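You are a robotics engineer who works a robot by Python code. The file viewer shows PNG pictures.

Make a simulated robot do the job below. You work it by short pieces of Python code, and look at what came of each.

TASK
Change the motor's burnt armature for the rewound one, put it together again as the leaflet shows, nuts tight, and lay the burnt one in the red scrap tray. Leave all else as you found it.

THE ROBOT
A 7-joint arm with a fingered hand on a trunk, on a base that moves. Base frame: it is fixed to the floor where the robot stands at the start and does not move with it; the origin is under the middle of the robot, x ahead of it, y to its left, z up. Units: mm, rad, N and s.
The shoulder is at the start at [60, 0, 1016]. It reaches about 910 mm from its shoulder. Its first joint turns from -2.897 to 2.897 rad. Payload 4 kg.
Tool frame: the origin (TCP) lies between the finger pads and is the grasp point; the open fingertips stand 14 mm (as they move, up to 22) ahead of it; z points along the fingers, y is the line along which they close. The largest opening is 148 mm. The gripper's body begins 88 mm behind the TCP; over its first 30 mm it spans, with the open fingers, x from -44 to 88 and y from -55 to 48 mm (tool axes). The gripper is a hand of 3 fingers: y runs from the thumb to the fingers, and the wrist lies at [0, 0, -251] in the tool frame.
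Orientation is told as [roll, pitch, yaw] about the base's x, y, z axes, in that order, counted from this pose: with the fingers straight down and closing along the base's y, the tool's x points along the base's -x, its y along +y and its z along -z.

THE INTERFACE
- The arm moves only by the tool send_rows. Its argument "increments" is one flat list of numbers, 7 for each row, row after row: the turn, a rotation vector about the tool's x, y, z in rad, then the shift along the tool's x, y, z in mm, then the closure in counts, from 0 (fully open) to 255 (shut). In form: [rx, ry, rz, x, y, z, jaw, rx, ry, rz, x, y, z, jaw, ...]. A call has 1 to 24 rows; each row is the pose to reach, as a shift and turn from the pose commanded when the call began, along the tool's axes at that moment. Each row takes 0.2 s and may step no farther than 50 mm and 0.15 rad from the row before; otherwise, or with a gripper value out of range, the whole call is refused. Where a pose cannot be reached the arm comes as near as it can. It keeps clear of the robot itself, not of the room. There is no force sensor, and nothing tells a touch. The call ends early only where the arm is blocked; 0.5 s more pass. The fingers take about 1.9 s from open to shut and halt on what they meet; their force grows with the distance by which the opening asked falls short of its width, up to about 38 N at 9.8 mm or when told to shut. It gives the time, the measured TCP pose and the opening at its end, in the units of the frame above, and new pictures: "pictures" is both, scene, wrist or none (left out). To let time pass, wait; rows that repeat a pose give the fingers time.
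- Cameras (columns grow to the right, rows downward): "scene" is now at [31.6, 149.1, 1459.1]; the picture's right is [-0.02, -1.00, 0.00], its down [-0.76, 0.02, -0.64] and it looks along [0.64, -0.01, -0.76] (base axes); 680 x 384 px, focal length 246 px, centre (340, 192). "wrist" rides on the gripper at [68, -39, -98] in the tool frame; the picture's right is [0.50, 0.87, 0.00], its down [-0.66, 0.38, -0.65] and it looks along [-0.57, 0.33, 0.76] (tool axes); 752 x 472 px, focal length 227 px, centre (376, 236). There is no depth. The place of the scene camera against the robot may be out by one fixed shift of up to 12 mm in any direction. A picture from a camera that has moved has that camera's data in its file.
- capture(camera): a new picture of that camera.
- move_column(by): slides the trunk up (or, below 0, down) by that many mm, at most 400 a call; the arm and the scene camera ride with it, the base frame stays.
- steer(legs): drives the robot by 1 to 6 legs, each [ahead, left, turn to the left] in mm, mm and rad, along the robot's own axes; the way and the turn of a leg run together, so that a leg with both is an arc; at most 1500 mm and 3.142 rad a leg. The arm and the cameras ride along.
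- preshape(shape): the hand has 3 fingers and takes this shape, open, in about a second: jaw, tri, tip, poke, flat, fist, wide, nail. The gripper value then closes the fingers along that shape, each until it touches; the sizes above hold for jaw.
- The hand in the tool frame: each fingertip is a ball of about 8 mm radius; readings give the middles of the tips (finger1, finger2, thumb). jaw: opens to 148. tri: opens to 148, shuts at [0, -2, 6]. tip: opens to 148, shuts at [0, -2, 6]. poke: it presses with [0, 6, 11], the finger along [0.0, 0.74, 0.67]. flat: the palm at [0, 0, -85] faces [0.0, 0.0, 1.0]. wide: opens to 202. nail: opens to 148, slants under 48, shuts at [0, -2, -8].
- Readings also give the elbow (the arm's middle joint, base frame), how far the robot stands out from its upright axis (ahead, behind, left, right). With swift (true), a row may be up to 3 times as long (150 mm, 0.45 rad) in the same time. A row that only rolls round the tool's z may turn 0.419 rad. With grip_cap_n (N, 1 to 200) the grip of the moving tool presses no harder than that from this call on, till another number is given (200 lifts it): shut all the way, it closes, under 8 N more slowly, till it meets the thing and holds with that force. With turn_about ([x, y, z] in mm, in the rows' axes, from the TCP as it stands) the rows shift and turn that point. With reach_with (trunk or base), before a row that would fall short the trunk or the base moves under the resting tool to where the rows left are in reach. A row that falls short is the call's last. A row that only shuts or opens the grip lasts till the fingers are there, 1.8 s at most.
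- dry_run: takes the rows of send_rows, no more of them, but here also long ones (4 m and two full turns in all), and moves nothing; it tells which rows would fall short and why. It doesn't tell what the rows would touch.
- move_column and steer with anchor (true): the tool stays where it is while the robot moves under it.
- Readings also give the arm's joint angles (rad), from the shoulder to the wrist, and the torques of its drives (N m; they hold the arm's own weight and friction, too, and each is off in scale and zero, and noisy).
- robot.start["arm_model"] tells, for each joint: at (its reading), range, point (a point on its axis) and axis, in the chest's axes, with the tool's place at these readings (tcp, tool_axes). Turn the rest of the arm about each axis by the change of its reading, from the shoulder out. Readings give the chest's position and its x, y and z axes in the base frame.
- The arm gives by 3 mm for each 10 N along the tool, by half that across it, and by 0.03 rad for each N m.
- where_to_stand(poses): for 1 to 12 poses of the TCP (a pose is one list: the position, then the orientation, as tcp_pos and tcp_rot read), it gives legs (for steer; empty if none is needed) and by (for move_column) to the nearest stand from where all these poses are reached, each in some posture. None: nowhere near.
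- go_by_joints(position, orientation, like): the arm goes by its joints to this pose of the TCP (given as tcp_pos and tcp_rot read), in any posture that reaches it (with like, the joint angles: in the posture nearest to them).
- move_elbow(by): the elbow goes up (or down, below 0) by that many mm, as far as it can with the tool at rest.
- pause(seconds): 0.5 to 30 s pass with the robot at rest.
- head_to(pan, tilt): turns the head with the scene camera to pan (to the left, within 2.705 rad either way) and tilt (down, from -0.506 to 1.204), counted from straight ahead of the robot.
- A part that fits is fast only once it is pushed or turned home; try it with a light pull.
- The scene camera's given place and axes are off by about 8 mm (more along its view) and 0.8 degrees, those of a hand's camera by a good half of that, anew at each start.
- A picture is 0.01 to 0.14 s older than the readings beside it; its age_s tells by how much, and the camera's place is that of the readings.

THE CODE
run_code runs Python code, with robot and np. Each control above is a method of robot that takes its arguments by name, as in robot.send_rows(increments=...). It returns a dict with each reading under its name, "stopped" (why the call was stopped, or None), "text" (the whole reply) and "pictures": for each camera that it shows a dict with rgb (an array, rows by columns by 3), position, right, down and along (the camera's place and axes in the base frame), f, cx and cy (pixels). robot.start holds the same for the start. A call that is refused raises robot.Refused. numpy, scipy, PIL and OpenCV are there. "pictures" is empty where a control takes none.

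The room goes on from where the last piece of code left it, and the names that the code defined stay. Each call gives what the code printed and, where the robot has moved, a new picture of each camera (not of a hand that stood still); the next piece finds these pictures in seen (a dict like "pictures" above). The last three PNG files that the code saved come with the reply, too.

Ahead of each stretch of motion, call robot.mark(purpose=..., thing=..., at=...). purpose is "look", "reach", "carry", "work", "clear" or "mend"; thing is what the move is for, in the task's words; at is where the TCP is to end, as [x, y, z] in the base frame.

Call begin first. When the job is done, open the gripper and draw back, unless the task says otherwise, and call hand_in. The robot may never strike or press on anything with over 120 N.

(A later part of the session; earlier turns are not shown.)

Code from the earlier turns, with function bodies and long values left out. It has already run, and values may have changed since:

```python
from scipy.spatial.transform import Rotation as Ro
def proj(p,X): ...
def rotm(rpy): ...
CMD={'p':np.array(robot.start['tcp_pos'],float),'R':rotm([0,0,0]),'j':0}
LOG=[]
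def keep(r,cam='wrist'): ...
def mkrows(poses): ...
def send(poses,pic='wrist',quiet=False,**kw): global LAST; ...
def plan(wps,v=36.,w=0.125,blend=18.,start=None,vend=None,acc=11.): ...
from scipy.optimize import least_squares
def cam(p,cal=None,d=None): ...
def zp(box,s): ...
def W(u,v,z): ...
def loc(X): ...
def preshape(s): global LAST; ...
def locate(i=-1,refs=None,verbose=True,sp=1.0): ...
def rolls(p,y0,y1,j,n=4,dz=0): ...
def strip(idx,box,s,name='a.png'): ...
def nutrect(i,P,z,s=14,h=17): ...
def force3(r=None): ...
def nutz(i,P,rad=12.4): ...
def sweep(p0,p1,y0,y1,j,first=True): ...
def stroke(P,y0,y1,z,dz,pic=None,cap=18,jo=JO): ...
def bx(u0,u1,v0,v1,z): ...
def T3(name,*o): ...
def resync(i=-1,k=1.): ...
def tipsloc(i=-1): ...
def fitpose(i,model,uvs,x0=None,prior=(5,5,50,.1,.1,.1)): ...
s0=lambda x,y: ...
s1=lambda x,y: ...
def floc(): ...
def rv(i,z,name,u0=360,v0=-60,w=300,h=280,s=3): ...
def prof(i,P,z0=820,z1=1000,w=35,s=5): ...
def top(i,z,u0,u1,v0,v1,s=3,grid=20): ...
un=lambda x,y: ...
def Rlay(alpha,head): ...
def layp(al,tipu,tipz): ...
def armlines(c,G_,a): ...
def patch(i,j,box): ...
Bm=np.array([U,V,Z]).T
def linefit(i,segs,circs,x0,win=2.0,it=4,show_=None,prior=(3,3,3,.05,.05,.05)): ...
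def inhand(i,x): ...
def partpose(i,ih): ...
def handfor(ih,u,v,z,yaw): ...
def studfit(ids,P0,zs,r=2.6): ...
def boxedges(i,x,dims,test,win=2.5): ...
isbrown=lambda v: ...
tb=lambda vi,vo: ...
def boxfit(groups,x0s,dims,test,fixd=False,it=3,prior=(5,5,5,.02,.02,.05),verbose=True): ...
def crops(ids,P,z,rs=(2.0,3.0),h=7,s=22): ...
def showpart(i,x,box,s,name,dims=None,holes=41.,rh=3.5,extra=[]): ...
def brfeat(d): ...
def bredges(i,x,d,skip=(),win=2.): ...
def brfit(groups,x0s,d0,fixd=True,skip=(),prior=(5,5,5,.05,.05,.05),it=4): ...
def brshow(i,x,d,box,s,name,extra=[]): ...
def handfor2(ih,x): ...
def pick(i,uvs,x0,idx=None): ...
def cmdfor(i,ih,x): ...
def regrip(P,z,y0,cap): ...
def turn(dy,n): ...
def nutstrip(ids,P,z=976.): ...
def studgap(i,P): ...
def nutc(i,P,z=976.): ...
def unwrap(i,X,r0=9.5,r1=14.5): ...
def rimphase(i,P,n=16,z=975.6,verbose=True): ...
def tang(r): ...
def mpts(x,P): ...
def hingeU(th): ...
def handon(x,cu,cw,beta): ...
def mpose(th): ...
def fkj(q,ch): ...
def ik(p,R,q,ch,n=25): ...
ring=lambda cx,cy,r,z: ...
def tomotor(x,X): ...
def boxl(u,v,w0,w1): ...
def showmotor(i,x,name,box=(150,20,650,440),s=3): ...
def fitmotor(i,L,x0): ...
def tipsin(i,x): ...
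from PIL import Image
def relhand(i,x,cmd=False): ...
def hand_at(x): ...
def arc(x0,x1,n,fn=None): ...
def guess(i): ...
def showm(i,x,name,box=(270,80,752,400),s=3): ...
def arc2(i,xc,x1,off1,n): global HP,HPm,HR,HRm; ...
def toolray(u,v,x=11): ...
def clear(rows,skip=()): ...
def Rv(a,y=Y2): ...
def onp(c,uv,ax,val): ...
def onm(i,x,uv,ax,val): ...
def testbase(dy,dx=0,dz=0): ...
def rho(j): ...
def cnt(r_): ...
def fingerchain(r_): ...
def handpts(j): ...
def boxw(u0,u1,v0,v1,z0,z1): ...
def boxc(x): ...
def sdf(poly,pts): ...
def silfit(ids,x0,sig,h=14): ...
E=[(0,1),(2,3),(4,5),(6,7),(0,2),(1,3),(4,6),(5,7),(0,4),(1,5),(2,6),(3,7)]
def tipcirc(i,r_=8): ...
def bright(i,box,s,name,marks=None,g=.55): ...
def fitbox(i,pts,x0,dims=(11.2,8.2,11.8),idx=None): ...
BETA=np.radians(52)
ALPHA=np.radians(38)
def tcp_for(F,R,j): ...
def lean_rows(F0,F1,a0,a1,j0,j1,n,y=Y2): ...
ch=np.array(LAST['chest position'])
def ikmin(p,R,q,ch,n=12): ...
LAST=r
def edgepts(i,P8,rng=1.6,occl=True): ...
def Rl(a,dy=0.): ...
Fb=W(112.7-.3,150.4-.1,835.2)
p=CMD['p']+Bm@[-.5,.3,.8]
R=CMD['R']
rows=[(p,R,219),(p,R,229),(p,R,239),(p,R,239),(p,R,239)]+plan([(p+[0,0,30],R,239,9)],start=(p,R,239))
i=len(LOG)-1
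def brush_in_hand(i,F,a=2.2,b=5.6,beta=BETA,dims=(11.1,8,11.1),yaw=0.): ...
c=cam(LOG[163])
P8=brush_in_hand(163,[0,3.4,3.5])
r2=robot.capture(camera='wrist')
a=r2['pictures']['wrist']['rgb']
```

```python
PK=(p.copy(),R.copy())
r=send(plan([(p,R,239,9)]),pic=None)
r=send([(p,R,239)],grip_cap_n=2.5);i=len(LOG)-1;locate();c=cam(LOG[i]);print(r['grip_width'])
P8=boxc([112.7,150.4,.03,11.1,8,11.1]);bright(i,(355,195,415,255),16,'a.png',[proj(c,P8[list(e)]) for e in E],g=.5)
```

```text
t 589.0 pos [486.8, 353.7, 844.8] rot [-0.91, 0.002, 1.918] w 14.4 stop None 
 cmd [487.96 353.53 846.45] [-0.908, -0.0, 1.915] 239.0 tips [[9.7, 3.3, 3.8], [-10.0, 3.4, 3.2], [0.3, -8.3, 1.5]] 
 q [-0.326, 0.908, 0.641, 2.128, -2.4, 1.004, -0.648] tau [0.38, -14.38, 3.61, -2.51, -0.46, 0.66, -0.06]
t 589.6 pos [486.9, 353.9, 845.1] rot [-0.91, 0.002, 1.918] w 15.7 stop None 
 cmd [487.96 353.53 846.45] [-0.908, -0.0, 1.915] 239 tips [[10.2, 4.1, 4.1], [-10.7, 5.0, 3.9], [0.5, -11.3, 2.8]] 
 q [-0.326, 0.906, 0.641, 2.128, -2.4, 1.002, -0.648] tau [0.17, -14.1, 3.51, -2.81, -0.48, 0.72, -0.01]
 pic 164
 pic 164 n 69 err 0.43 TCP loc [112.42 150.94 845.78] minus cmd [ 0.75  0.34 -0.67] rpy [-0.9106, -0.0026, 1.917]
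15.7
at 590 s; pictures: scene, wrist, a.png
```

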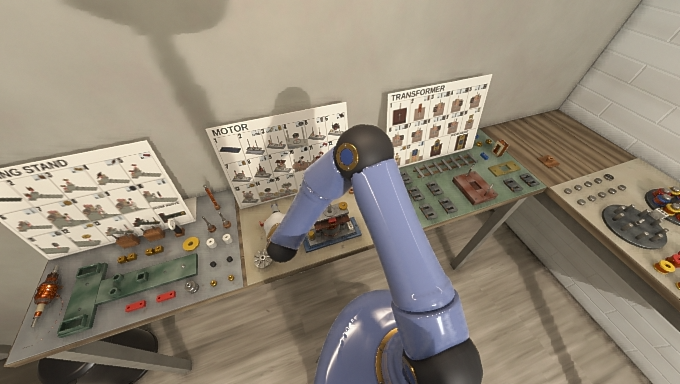

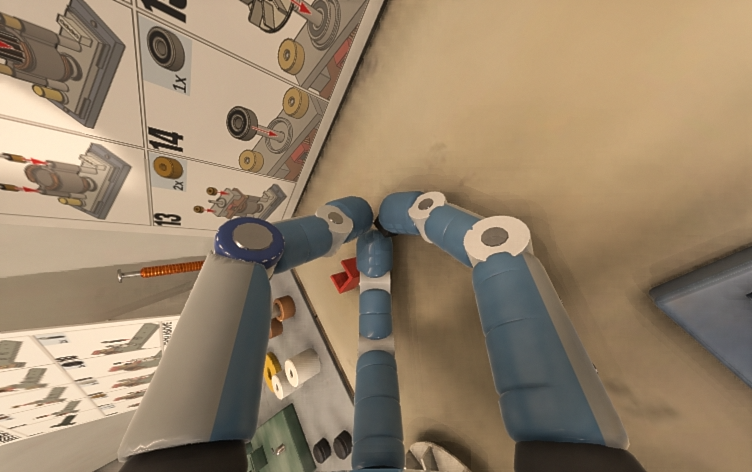

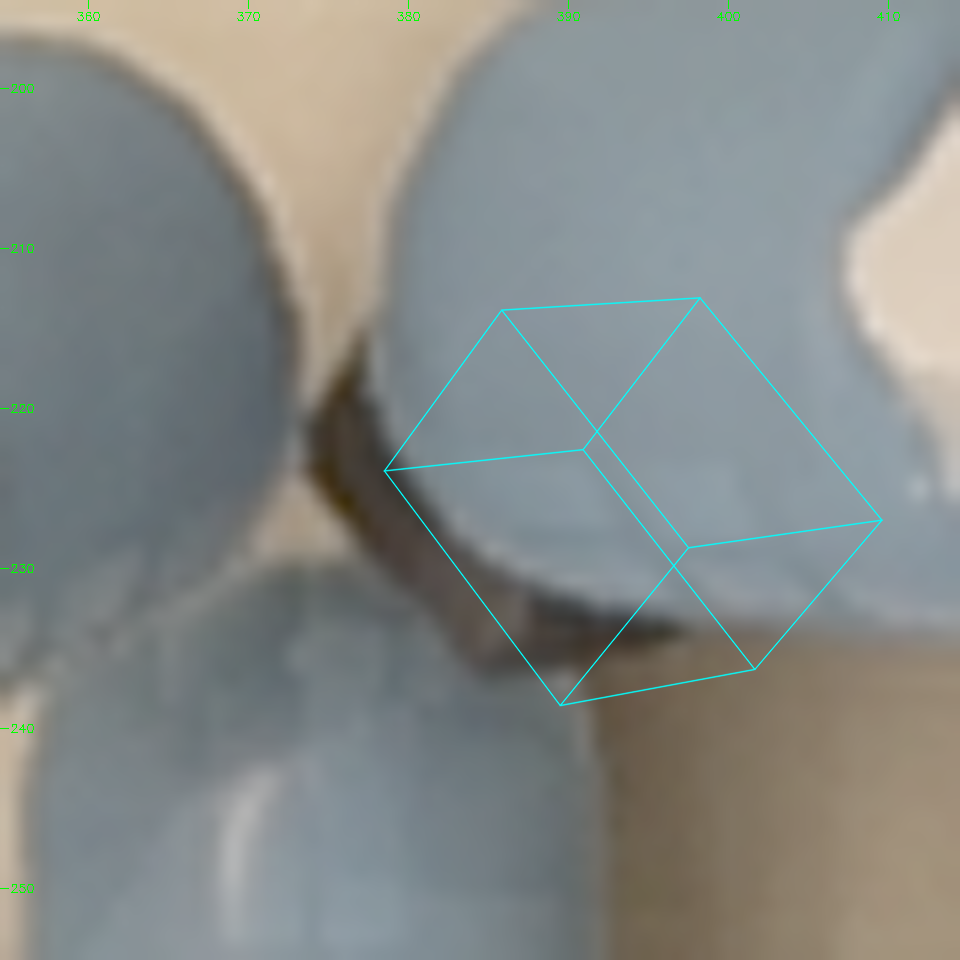

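```python
r=robot.pause(seconds=.6);LAST=r;print(r['fingertips'],r['grip_width'])
keep(robot.capture(camera='wrist'));i=len(LOG)-1;locate();c=cam(LOG[i]);F=np.mean(r['fingertips'][:2],0);F[0]=0
P8=brush_in_hand(i,F,1.6,6.8);bright(i,(355,195,415,255),16,'a.png',[proj(c,P8[list(e)]) for e in E],g=.5);bright(i,(355,195,415,255),16,'b.png',g=.45)
```

```text
[[11.2, 4.9, 5.8], [-10.9, 6.4, 4.8], [0.0, -12.5, 4.0]] 14.8
 pic 165 n 70 err 0.45 TCP loc [112.4  150.94 845.79] minus cmd [ 0.73  0.35 -0.66] rpy [-0.9106, -0.0025, 1.917]
at 590 s; pictures: scene, wrist, a.png, b.png
```

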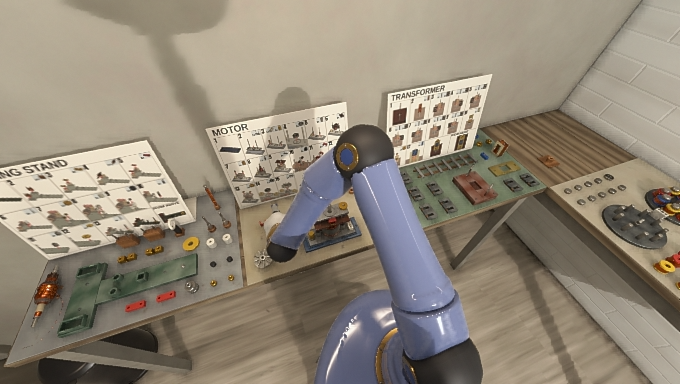

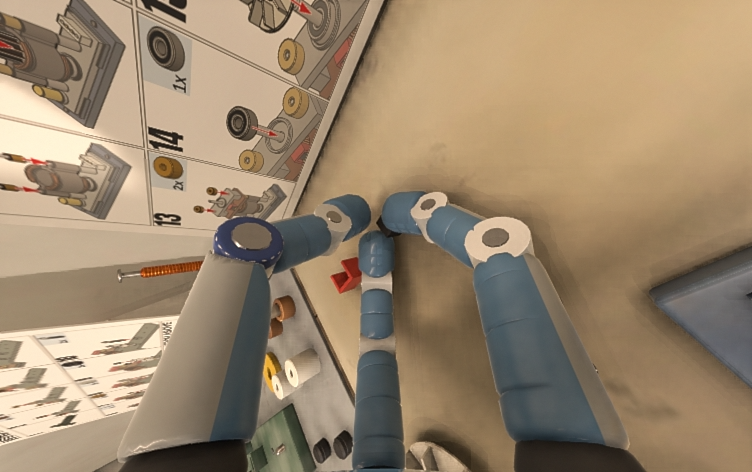

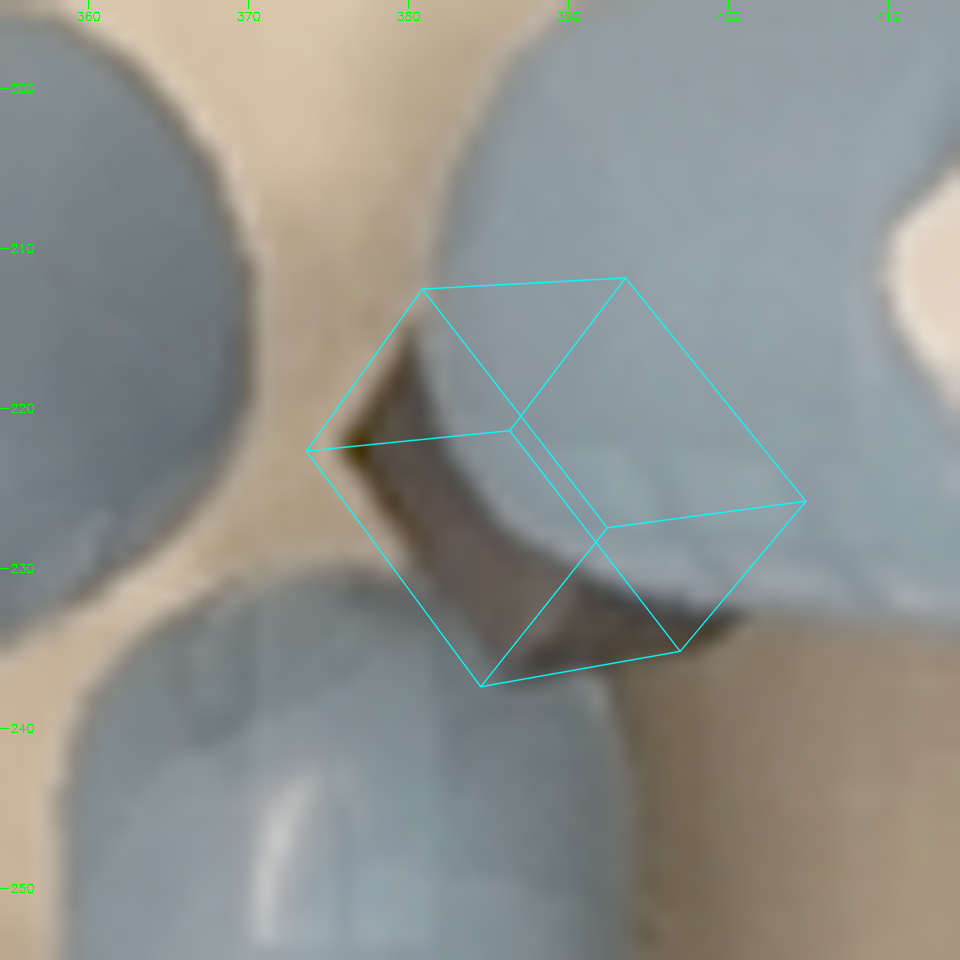

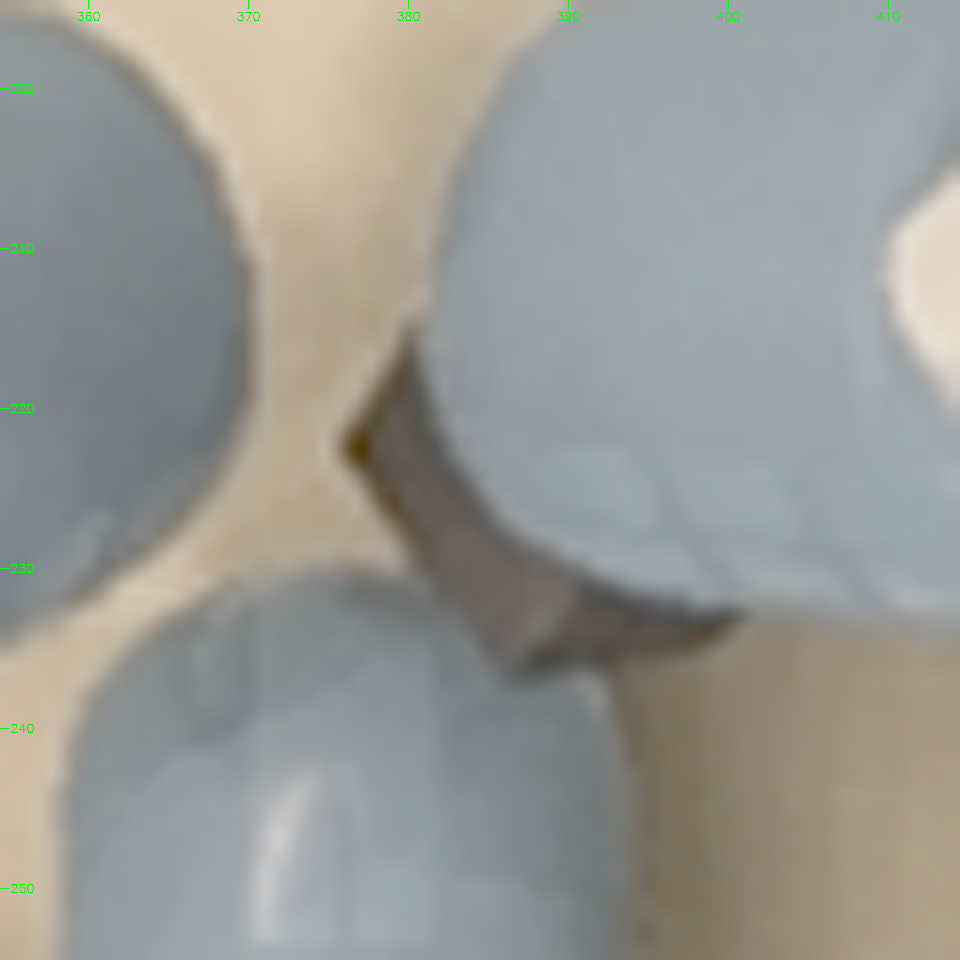

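```python
p2=p+[0,0,-3.0]
r=send([(p+[0,0,-1.5],R,239),(p2,R,239)]);i=len(LOG)-1;locate();c=cam(LOG[i])
P8=boxc([113.7,150.8,.03,11.1,8,11.1]);bright(i,(355,195,415,255),16,'a.png',[proj(c,P8[list(e)]) for e in E],g=.5)
r=send(plan([(p+[0,0,14],R,239,7)]));i=len(LOG)-1;locate();c=cam(LOG[i]);F=np.mean(r['fingertips'][:2],0);F[0]=0
P8=brush_in_hand(i,[0,5.65,5.3],1.6,6.8);bright(i,(355,195,415,255),16,'b.png',[proj(c,P8[list(e)]) for e in E],g=.5)
```

```text
t 591.0 pos [486.3, 353.2, 842.2] rot [-0.911, 0.0, 1.916] w 14.8 stop None 
 cmd [487.96 353.53 843.45] [-0.908, -0.0, 1.915] 239 tips [[11.2, 4.9, 5.8], [-10.9, 6.4, 4.8], [0.0, -12.5, 4.0]] 
 q [-0.326, 0.911, 0.639, 2.128, -2.405, 1.005, -0.644] tau [0.41, -13.2, 3.16, -2.18, -0.41, 0.64, 0.02]
 pic 166
 pic 166 n 53 err 0.35 TCP loc [111.82 150.06 844.02] minus cmd [ 0.15 -0.53  0.57] rpy [-0.9114, -0.0024, 1.9158]
t 592.3 pos [486.9, 353.3, 859.6] rot [-0.911, 0.0, 1.916] w 14.8 stop None 
 cmd [487.96 353.53 860.45] [-0.908, -0.0, 1.915] 239.0 tips [[11.2, 4.9, 5.8], [-10.9, 6.4, 4.8], [0.0, -12.5, 4.0]] 
 q [-0.319, 0.862, 0.651, 2.14, -2.368, 0.979, -0.663] tau [-0.03, -13.47, 3.26, -3.23, -0.43, 0.67, -0.05]
 pic 167
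 pic 167 n 96 err 0.39 TCP loc [112.38 150.7  860.38] minus cmd [ 0.71  0.1  -0.07] rpy [-0.9123, -0.0015, 1.9154]
at 592 s; pictures: scene, wrist, a.png, b.png
```

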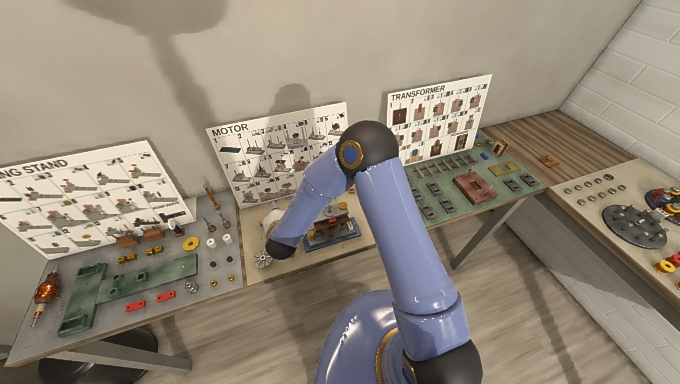

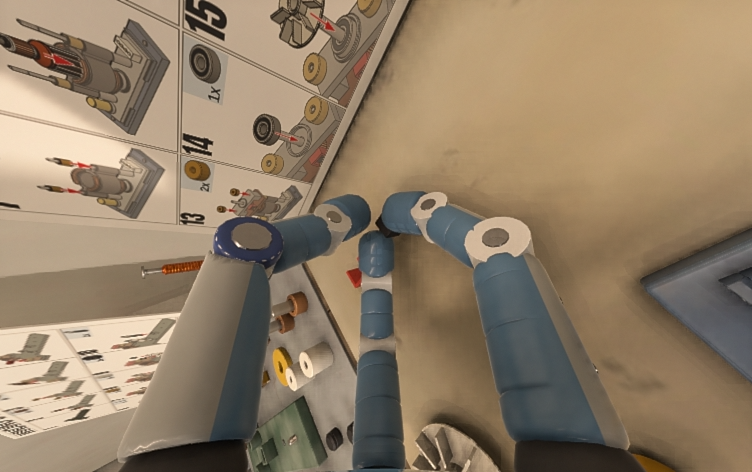

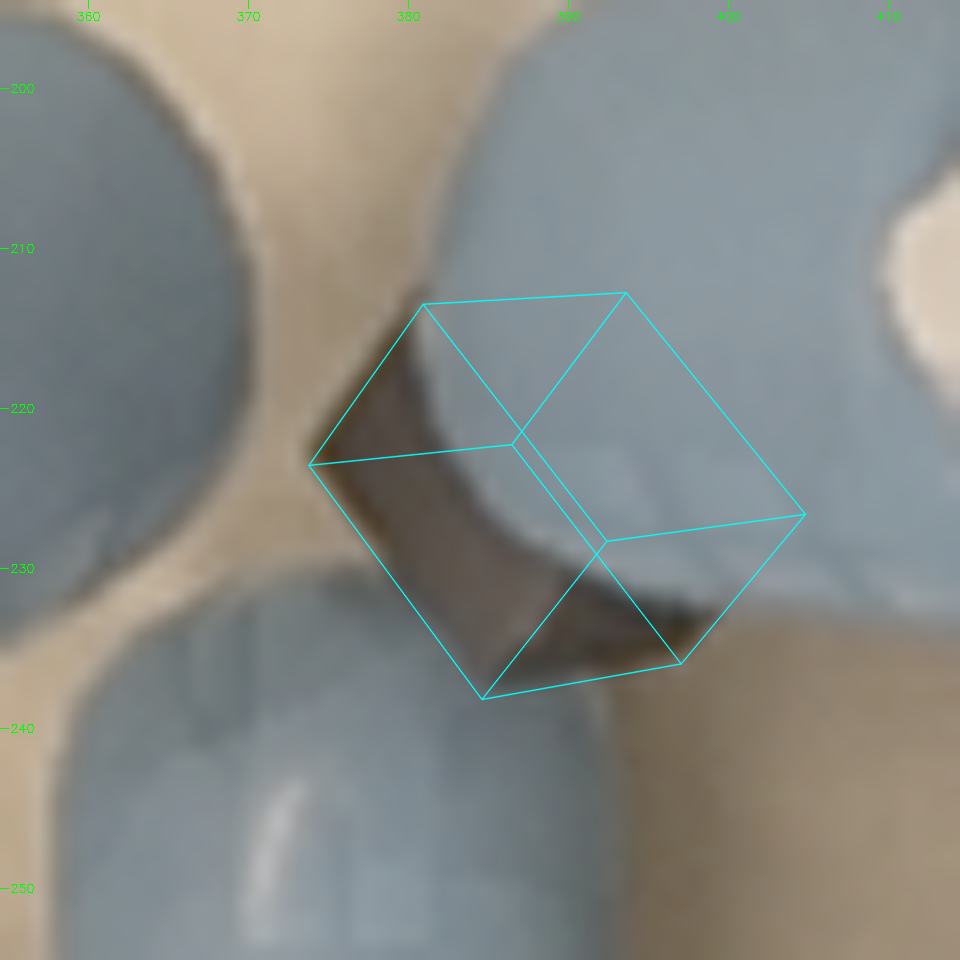

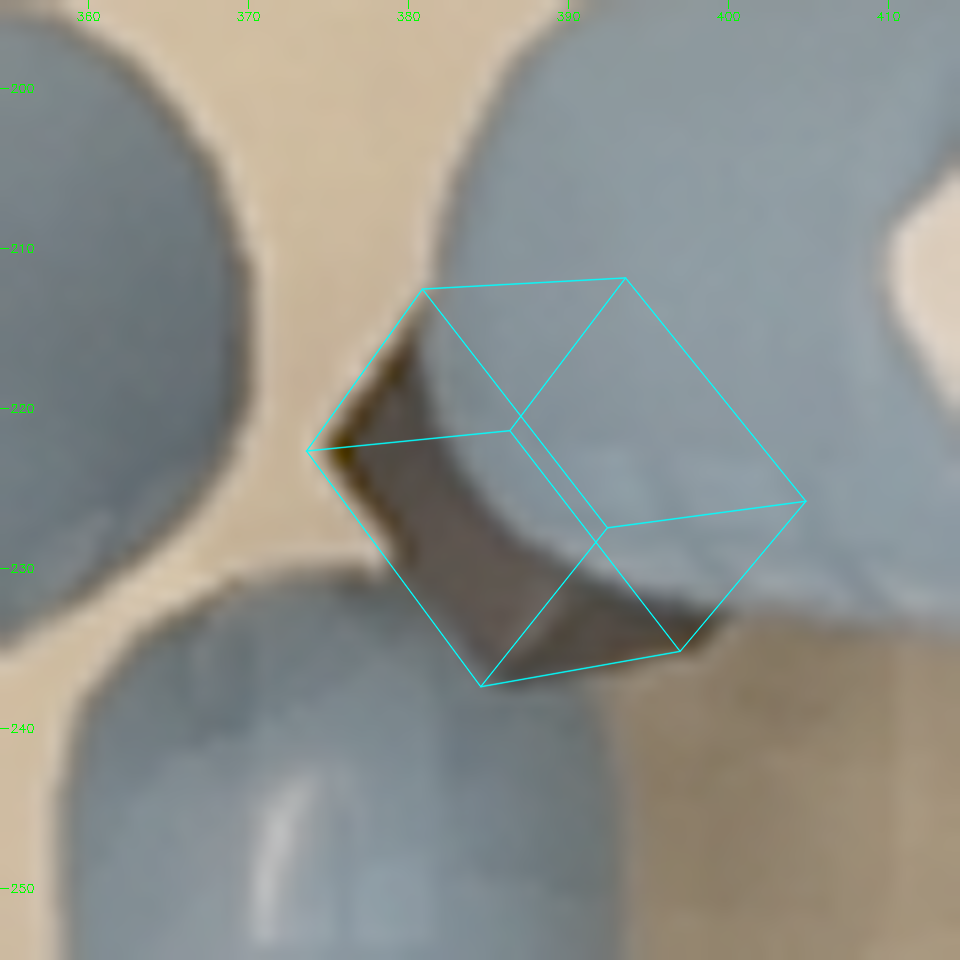

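```python
BC=np.array([-.3,8.7,9.1])
rows=plan([(W(108,140,915),Rl(.45),239),(W(85,85,965),Rl(-.1),239),(W(58,10,980),Rl(-ALPHA+.05),239),(W(52,1,975),Rl(-ALPHA),239)],w=.1,v=24,blend=20)
print(len(rows),clear(rows))
q=np.array(LAST['joint angles'])
for p_,R_,j in rows[1::3]: q,pt=ikmin(p_,R_,q,ch);print('  ',loc(p_).round(0),q.round(2),loc(pt[3]).round(0),loc(pt[5]).round(0))
print(robot.dry_run(increments=mkrows(rows[:24]))['text'])
```

```text
18 {'foot': (25.7, 0), 'body': (28.6, 0), 'plate': (22.7, 0), 'caps': (18.4, 17), 'brk': (18.0, 17), 'shaft': (31.3, 17), 'nutR': (26.4, 17), 'studL': (39.5, 0), 'capac': (40.2, 0), 'peg': (138.8, 17), 'bearing': (127.7, 0), 'mat': (21.1, 0), 'fan': (40.6, 0), 'nutL': (49.8, 0), 'leaf': (3.8, 17)}
   [111. 148. 873.] [-0.29  0.78  0.67  2.11 -2.19  0.81 -0.81] [-146.  -37. 1306.] [ -70.  145. 1047.]
   [108. 141. 908.] [-0.24  0.65  0.69  1.93 -1.36  0.6  -1.59] [-176.  -48. 1337.] [ -14.  141. 1126.]
   [ 98. 117. 936.] [-0.05  0.73  0.9   1.71 -0.86  0.9  -2.16] [-164.  -90. 1322.] [  44.  117. 1181.]
   [ 86.  87. 962.] [-0.01  0.84  0.96  1.45 -0.65  1.28 -2.42] [-143. -106. 1296.] [ 105.   87. 1212.]
   [ 71.  46. 973.] [-0.02  0.96  0.94  1.2  -0.55  1.63 -2.57] [-119. -111. 1260.] [ 161.   46. 1207.]
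   [ 55.   6. 978.] [-0.05  1.1   0.89  0.97 -0.51  1.94 -2.67] [ -98. -109. 1220.] [ 204.    6. 1180.]
every row is in reach
fingertips at the last pose, as now bent (base frame): [[474.0, 180.0, 974.0], [467.0, 201.0, 974.0], [485.0, 195.0, 964.0]]
at 592 s; pictures: scene, wrist
```

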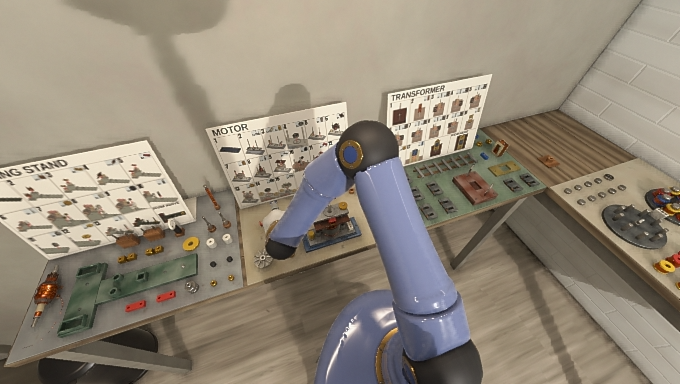

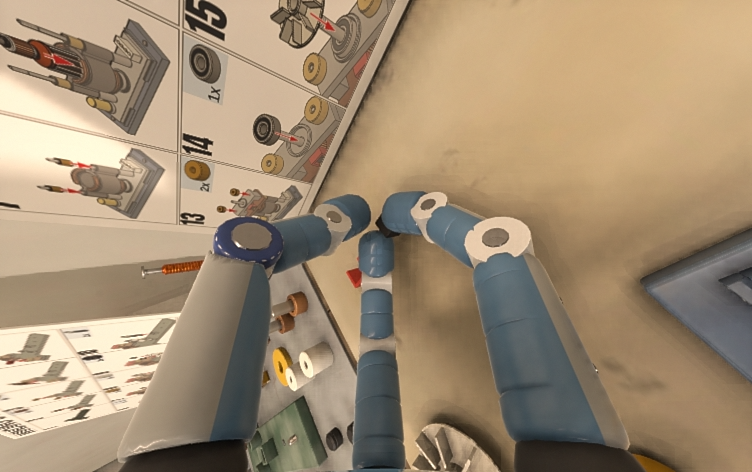

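```python
rows=plan([(W(108,140,915),Rl(.45),239),(W(85,85,962),Rl(-.1),239),(W(56,10,976),Rl(-ALPHA+.07),239),(W(50,1,972),Rl(-ALPHA),239)],w=.09,v=22,blend=20)
robot.mark(purpose='mend',thing='brush',at=[float(t) for t in W(33,1,950)])
r=send(rows);i=len(LOG)-1;locate();print(r['text'])
bright(i,(320,130,470,270),7,'a.png',g=.65)
```

```text
t 596.7 pos [475.7, 190.2, 971.2] rot [0.664, -0.001, 1.889] w 14.8 stop None 
 cmd [476.31 192.14 972.  ] [0.663, 0.0, 1.89] 239.0 tips [[11.2, 6.3, 5.7], [-10.9, 6.4, 4.8], [0.0, -12.5, 4.0]] 
 q [-0.021, 1.117, 0.922, 0.993, -0.525, 1.951, -2.66] tau [-0.41, -17.47, 4.05, -4.5, 0.18, 0.71, -0.04]
 pic 168
 locate: few 6
clock: 596.7
tcp_pos: [475.7, 190.2, 971.2]
tcp_rot: [0.664, -0.001, 1.889]
grip_width: 14.8
shape: tri
fingertips: [[11.2, 6.3, 5.7], [-10.9, 6.4, 4.8], [0.0, -12.5, 4.0]]
joint angles: [-0.021, 1.117, 0.922, 0.993, -0.525, 1.951, -2.66]
joint torques: [-0.41, -17.47, 4.05, -4.5, 0.18, 0.71, -0.04]
elbow: [374.8, 35.0, 1212.3]
joints allow a turn about the tool's z of: [6.283, -0.349]
trunk travel left (down, up): [-522.0, 68.0]
robot x, y, heading: [3.9, -4.1, -0.001]
stands out: [685.0, 288.0, 329.0, 262.0]
chest position: [2.7, -2.2, 1086.1]
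chest axes: [[1.0, 0.0016, -0.0002], [-0.0016, 1.0, -0.0002], [0.0002, 0.0002, 1.0]]
head pan, tilt: [-0.021, 0.869]
at 597 s; pictures: scene, wrist, a.png
```

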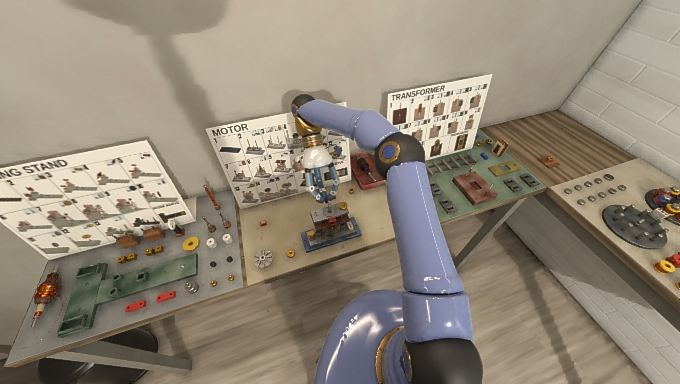

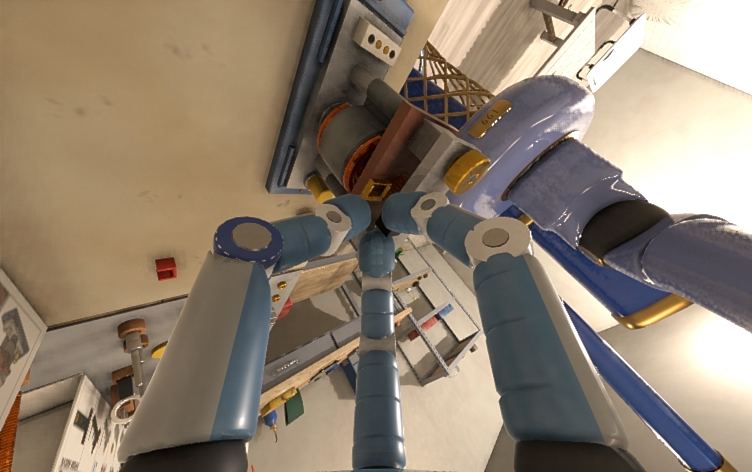

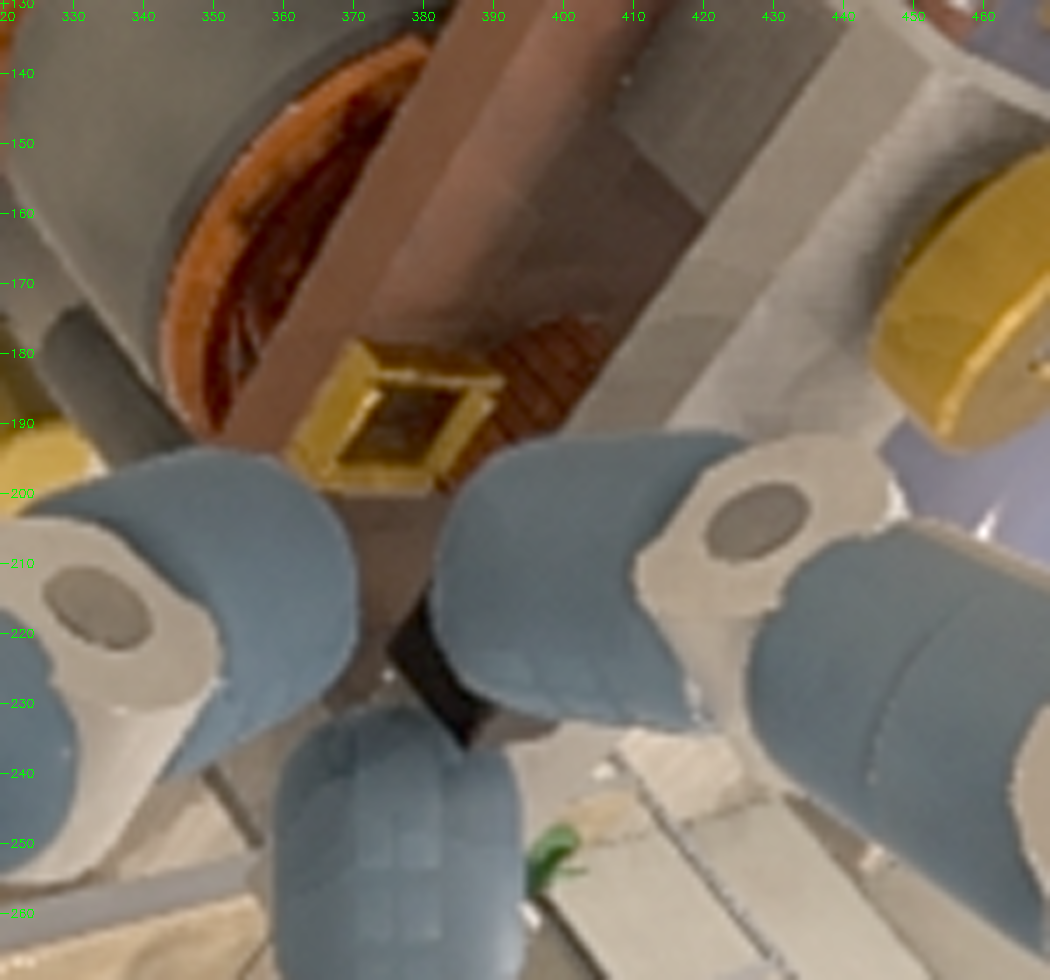

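```python
c=cam(LOG[168]);xm=np.array([26.3,.3,838,0,0,0])
def wires(): 
    o=[]
    for b in[(-29.6,29.6,-51.56,51.56,928.6,936.5),(-19.9,19.9,-51.9,51.9,954.8,962.7),(12.4,29.6,-6.85,6.85,936.5,941.5),(-26,26,-75.5,75.5,838,847)]: o+=boxw(*b)
    return o
bright(168,(255,0,505,215),6,'a.png',[proj(c,l) for l in wires()],g=.65)
bright(168,(350,80,490,215),9,'b.png',g=.65)
```

```text
at 597 s; pictures: a.png, b.png
```

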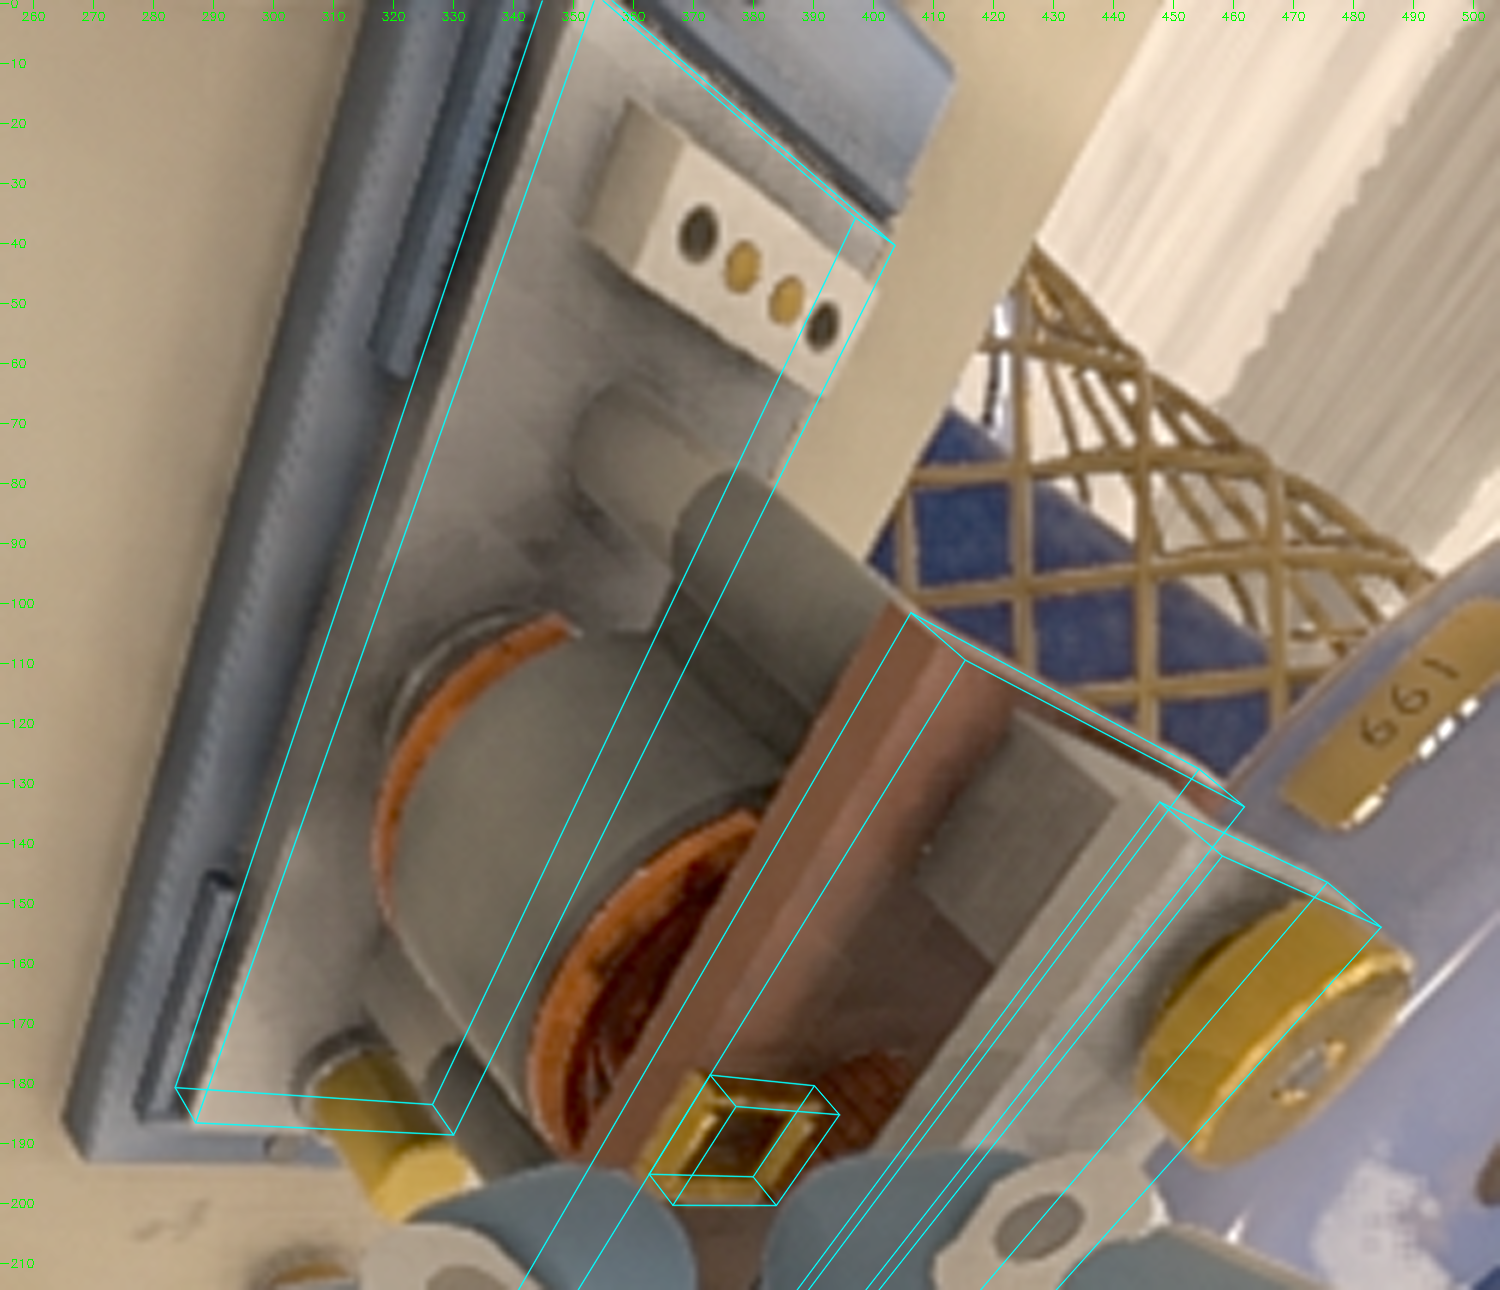

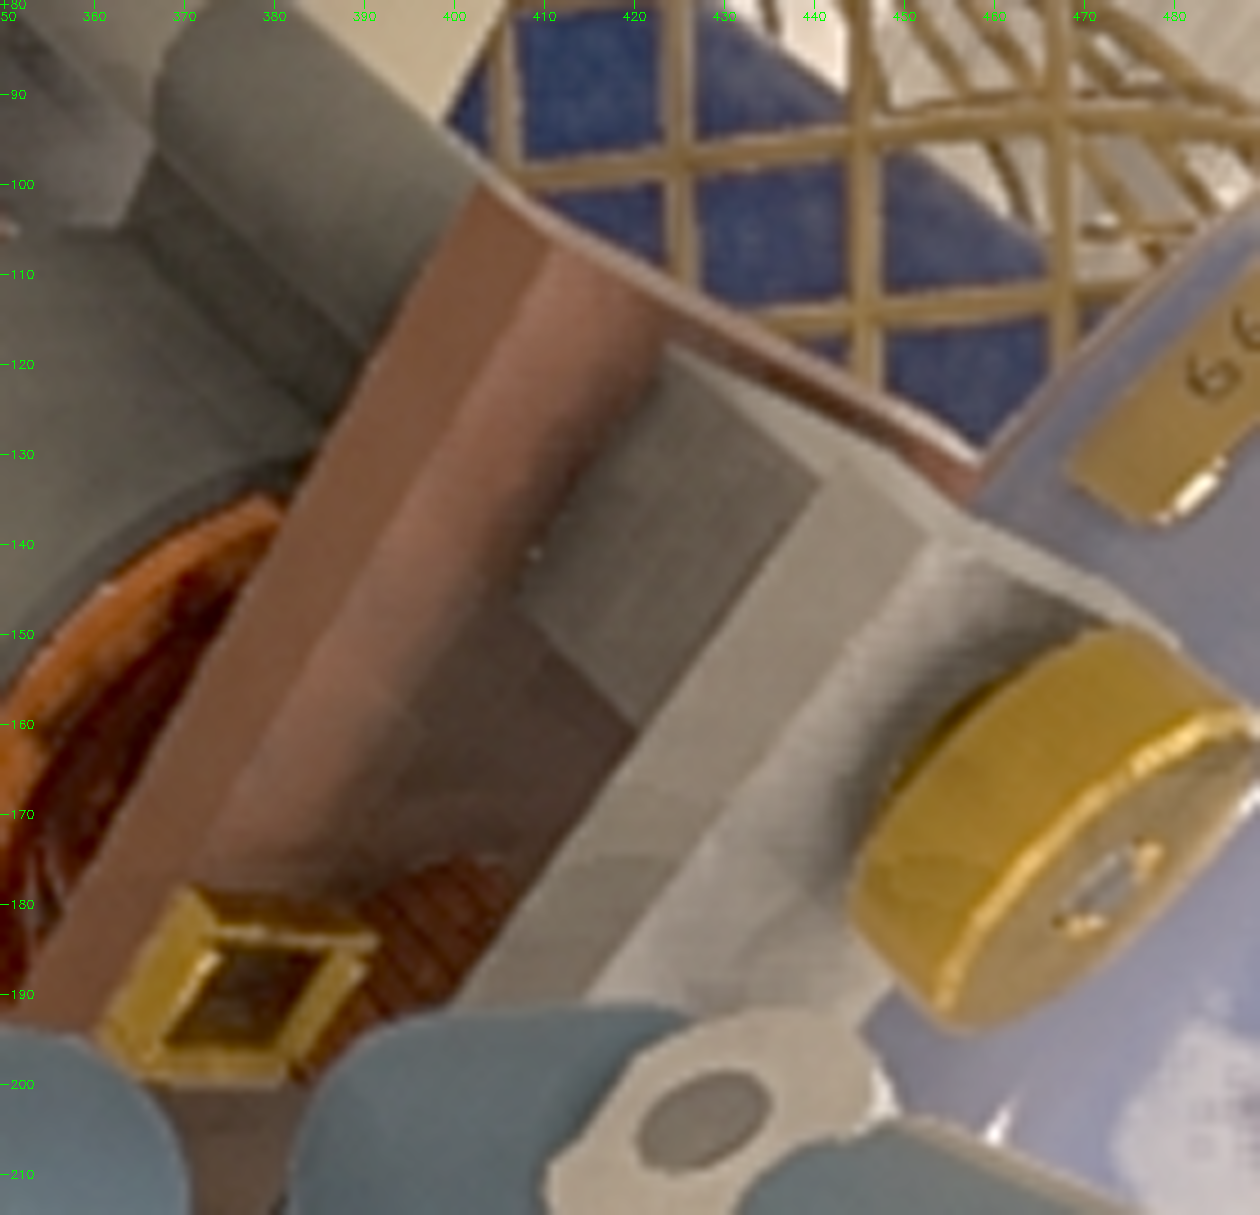

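```python
z9=zp((350,80,490,215),9);z6=zp((255,0,505,215),6)
L=[((29.6,-51.56,928.6),z9(481,181)),((29.6,-51.56,936.5),z9(554,246)),((-29.6,-51.56,936.5),z9(985,470)),((19.9,-51.9,954.8),z9(840,455)),((19.9,-51.9,962.7),z9(932,535)),
((29.6,-6.85,936.5),z9(180,886)),((29.6,-6.85,941.5),z9(213,928)),((12.4,-6.85,941.5),z9(382,940)),((29.6,6.85,936.5),z9(98,1040)),((29.6,6.85,941.5),z9(140,1088)),((12.4,6.85,941.5),z9(292,1086)),
((26,75.5,847),z6(190,1130)),((-26,-75.5,847),z6(895,243))]
def fitd(i,L,w=None,sr=.004,verbose=True):
    """correct the picture's pose so that the motor's model (nominal place) fits"""
    p=LOG[i];X=np.array([W(*m[0]) for m in L]);uv=np.array([m[1] for m in L]);w=np.ones(len(L)) if w is None else np.array(w)
    o=least_squares(lambda d:np.r_[((proj(cam(p,d=d),X)-uv)*w[:,None]).ravel()/.4,d/[3,3,3,sr,sr,sr]],np.zeros(6),x_scale=[1,1,1,.01,.01,.01])
    p['d']=o.x;p['T']=p['tp']+o.x[:3];p['Rt']=Ro.from_rotvec(o.x[3:]).as_matrix()@rotm(p['tr'])
    if verbose: print(' d',Bm.T@o.x[:3],(Bm.T@o.x[3:]).round(4).tolist(),'TCP',loc(p['T']),'minus cmd',loc(p['T'])-loc(p['cp']),'\n res',np.round(proj(cam(p),X)-uv,1).tolist())
fitd(168,L,[1]*11+[.5,.5])
c=cam(LOG[168]);P8=brush_in_hand(168,BC,5.55,5.55);print(np.round([loc(x) for x in P8],1).tolist())
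bright(168,(350,130,450,250),10,'a.png',[proj(c,l) for l in wires()[:18]]+[proj(c,P8[list(e)]) for e in E],g=.6)
```

```text
d [-1.58 -0.13  1.38] [-0.0109, -0.0064, -0.0072] TCP [ 47.23  -0.78 972.58] minus cmd [-2.77 -1.78  0.58] 
 res [[-1.1, 0.1], [-0.2, 0.5], [0.5, 0.4], [0.8, 0.5], [1.1, 0.4], [0.3, -0.4], [0.9, 0.1], [-0.1, 0.2], [-0.4, -0.7], [-1.1, -0.9], [-0.4, -0.6], [0.1, -0.5], [-3.0, -0.0]]
[[29.2, -4.3, 976.2], [40.3, -4.4, 976.3], [29.2, 3.7, 976.2], [40.3, 3.6, 976.2], [29.2, -4.4, 965.1], [40.3, -4.5, 965.2], [29.3, 3.6, 965.1], [40.4, 3.5, 965.1]]
at 597 s; pictures: a.png
```

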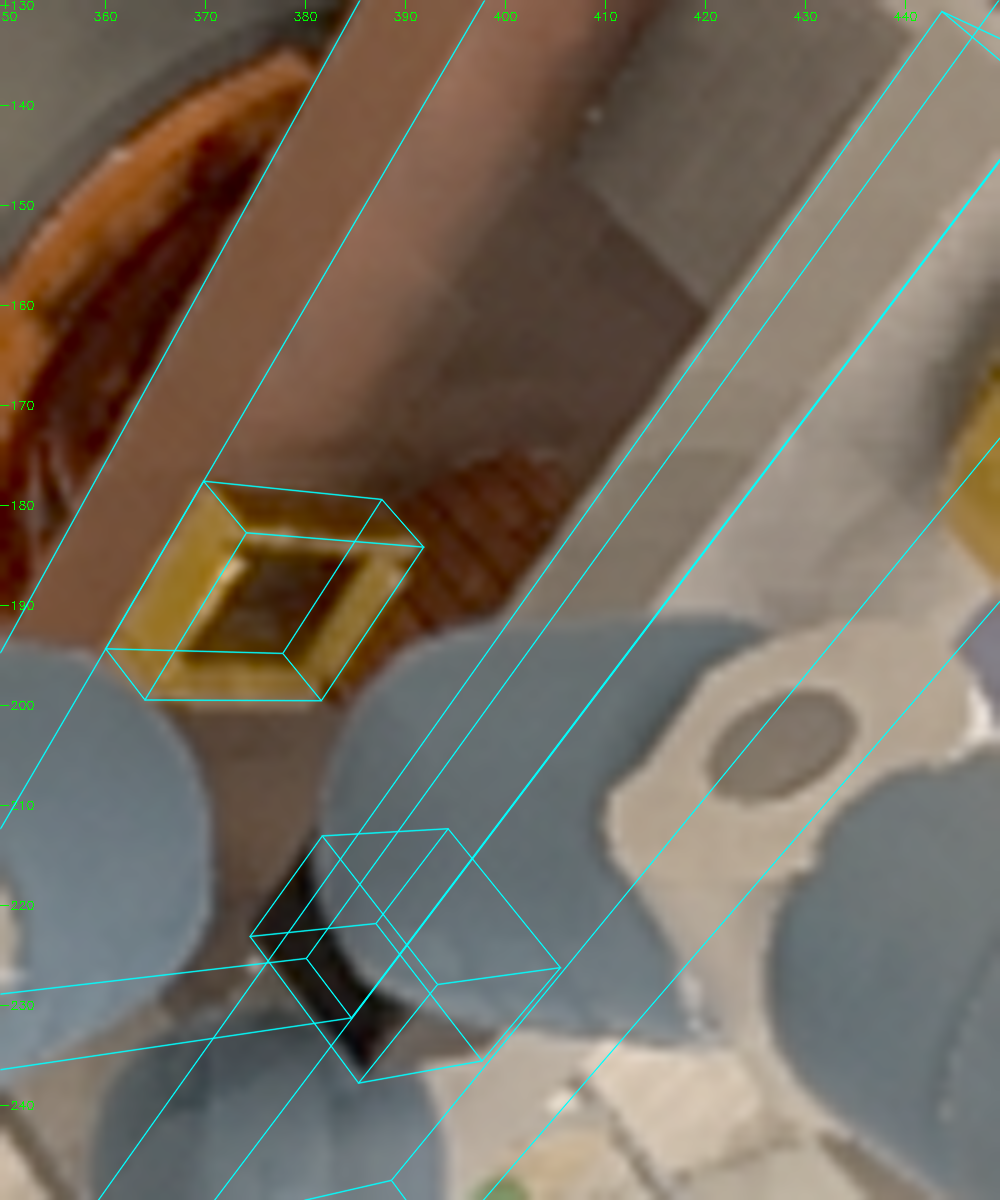

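```python
RA=Rl(-ALPHA)
def tcp_brush(u,v,z,R=RA): return W(u,v,z)-R@BC
off=np.array([-2.5,-1.3,.6])
tg=tcp_brush(38,0,950.3)-Bm@off
rows=plan([(W(52.5,1.3,963),RA,239,8),(tg,RA,239,6)],blend=5);print(clear(rows[-1:]))
r=send(rows);i=len(LOG)-1
LOG[i]['d']=LOG[168]['d'].copy();c=cam(LOG[i]);P8=brush_in_hand(i,BC,5.55,5.55)
bright(i,(290,0,530,260),5,'a.png',[proj(c,l) for l in wires()]+[proj(c,P8[list(e)]) for e in E],g=.65)
bright(i,(370,100,530,250),8,'b.png',g=.65)
```

```text
{'foot': (86.5, 0), 'body': (19.3, 0), 'plate': (12.4, 0), 'caps': (7.5, 0), 'brk': (16.4, 0), 'shaft': (33.8, 0), 'nutR': (28.1, 0), 'studL': (41.5, 0), 'capac': (81.6, 0), 'peg': (117.3, 0), 'bearing': (119.0, 0), 'mat': (104.8, 0), 'fan': (205.0, 0), 'nutL': (160.1, 0), 'leaf': (2.9, 0)}
t 597.9 pos [478.6, 191.2, 949.0] rot [0.664, -0.001, 1.89] w 14.8 stop None 
 cmd [479.12 193.07 951.51] [0.663, 0.0, 1.89] 239.0 tips [[11.2, 6.3, 5.7], [-10.9, 6.4, 4.8], [0.0, -12.5, 4.0]] 
 q [-0.03, 1.15, 0.908, 0.988, -0.541, 1.923, -2.667] tau [0.61, -18.44, 4.35, -3.82, 0.24, 0.53, 0.04]
 pic 169
at 598 s; pictures: scene, wrist, a.png, b.png
```

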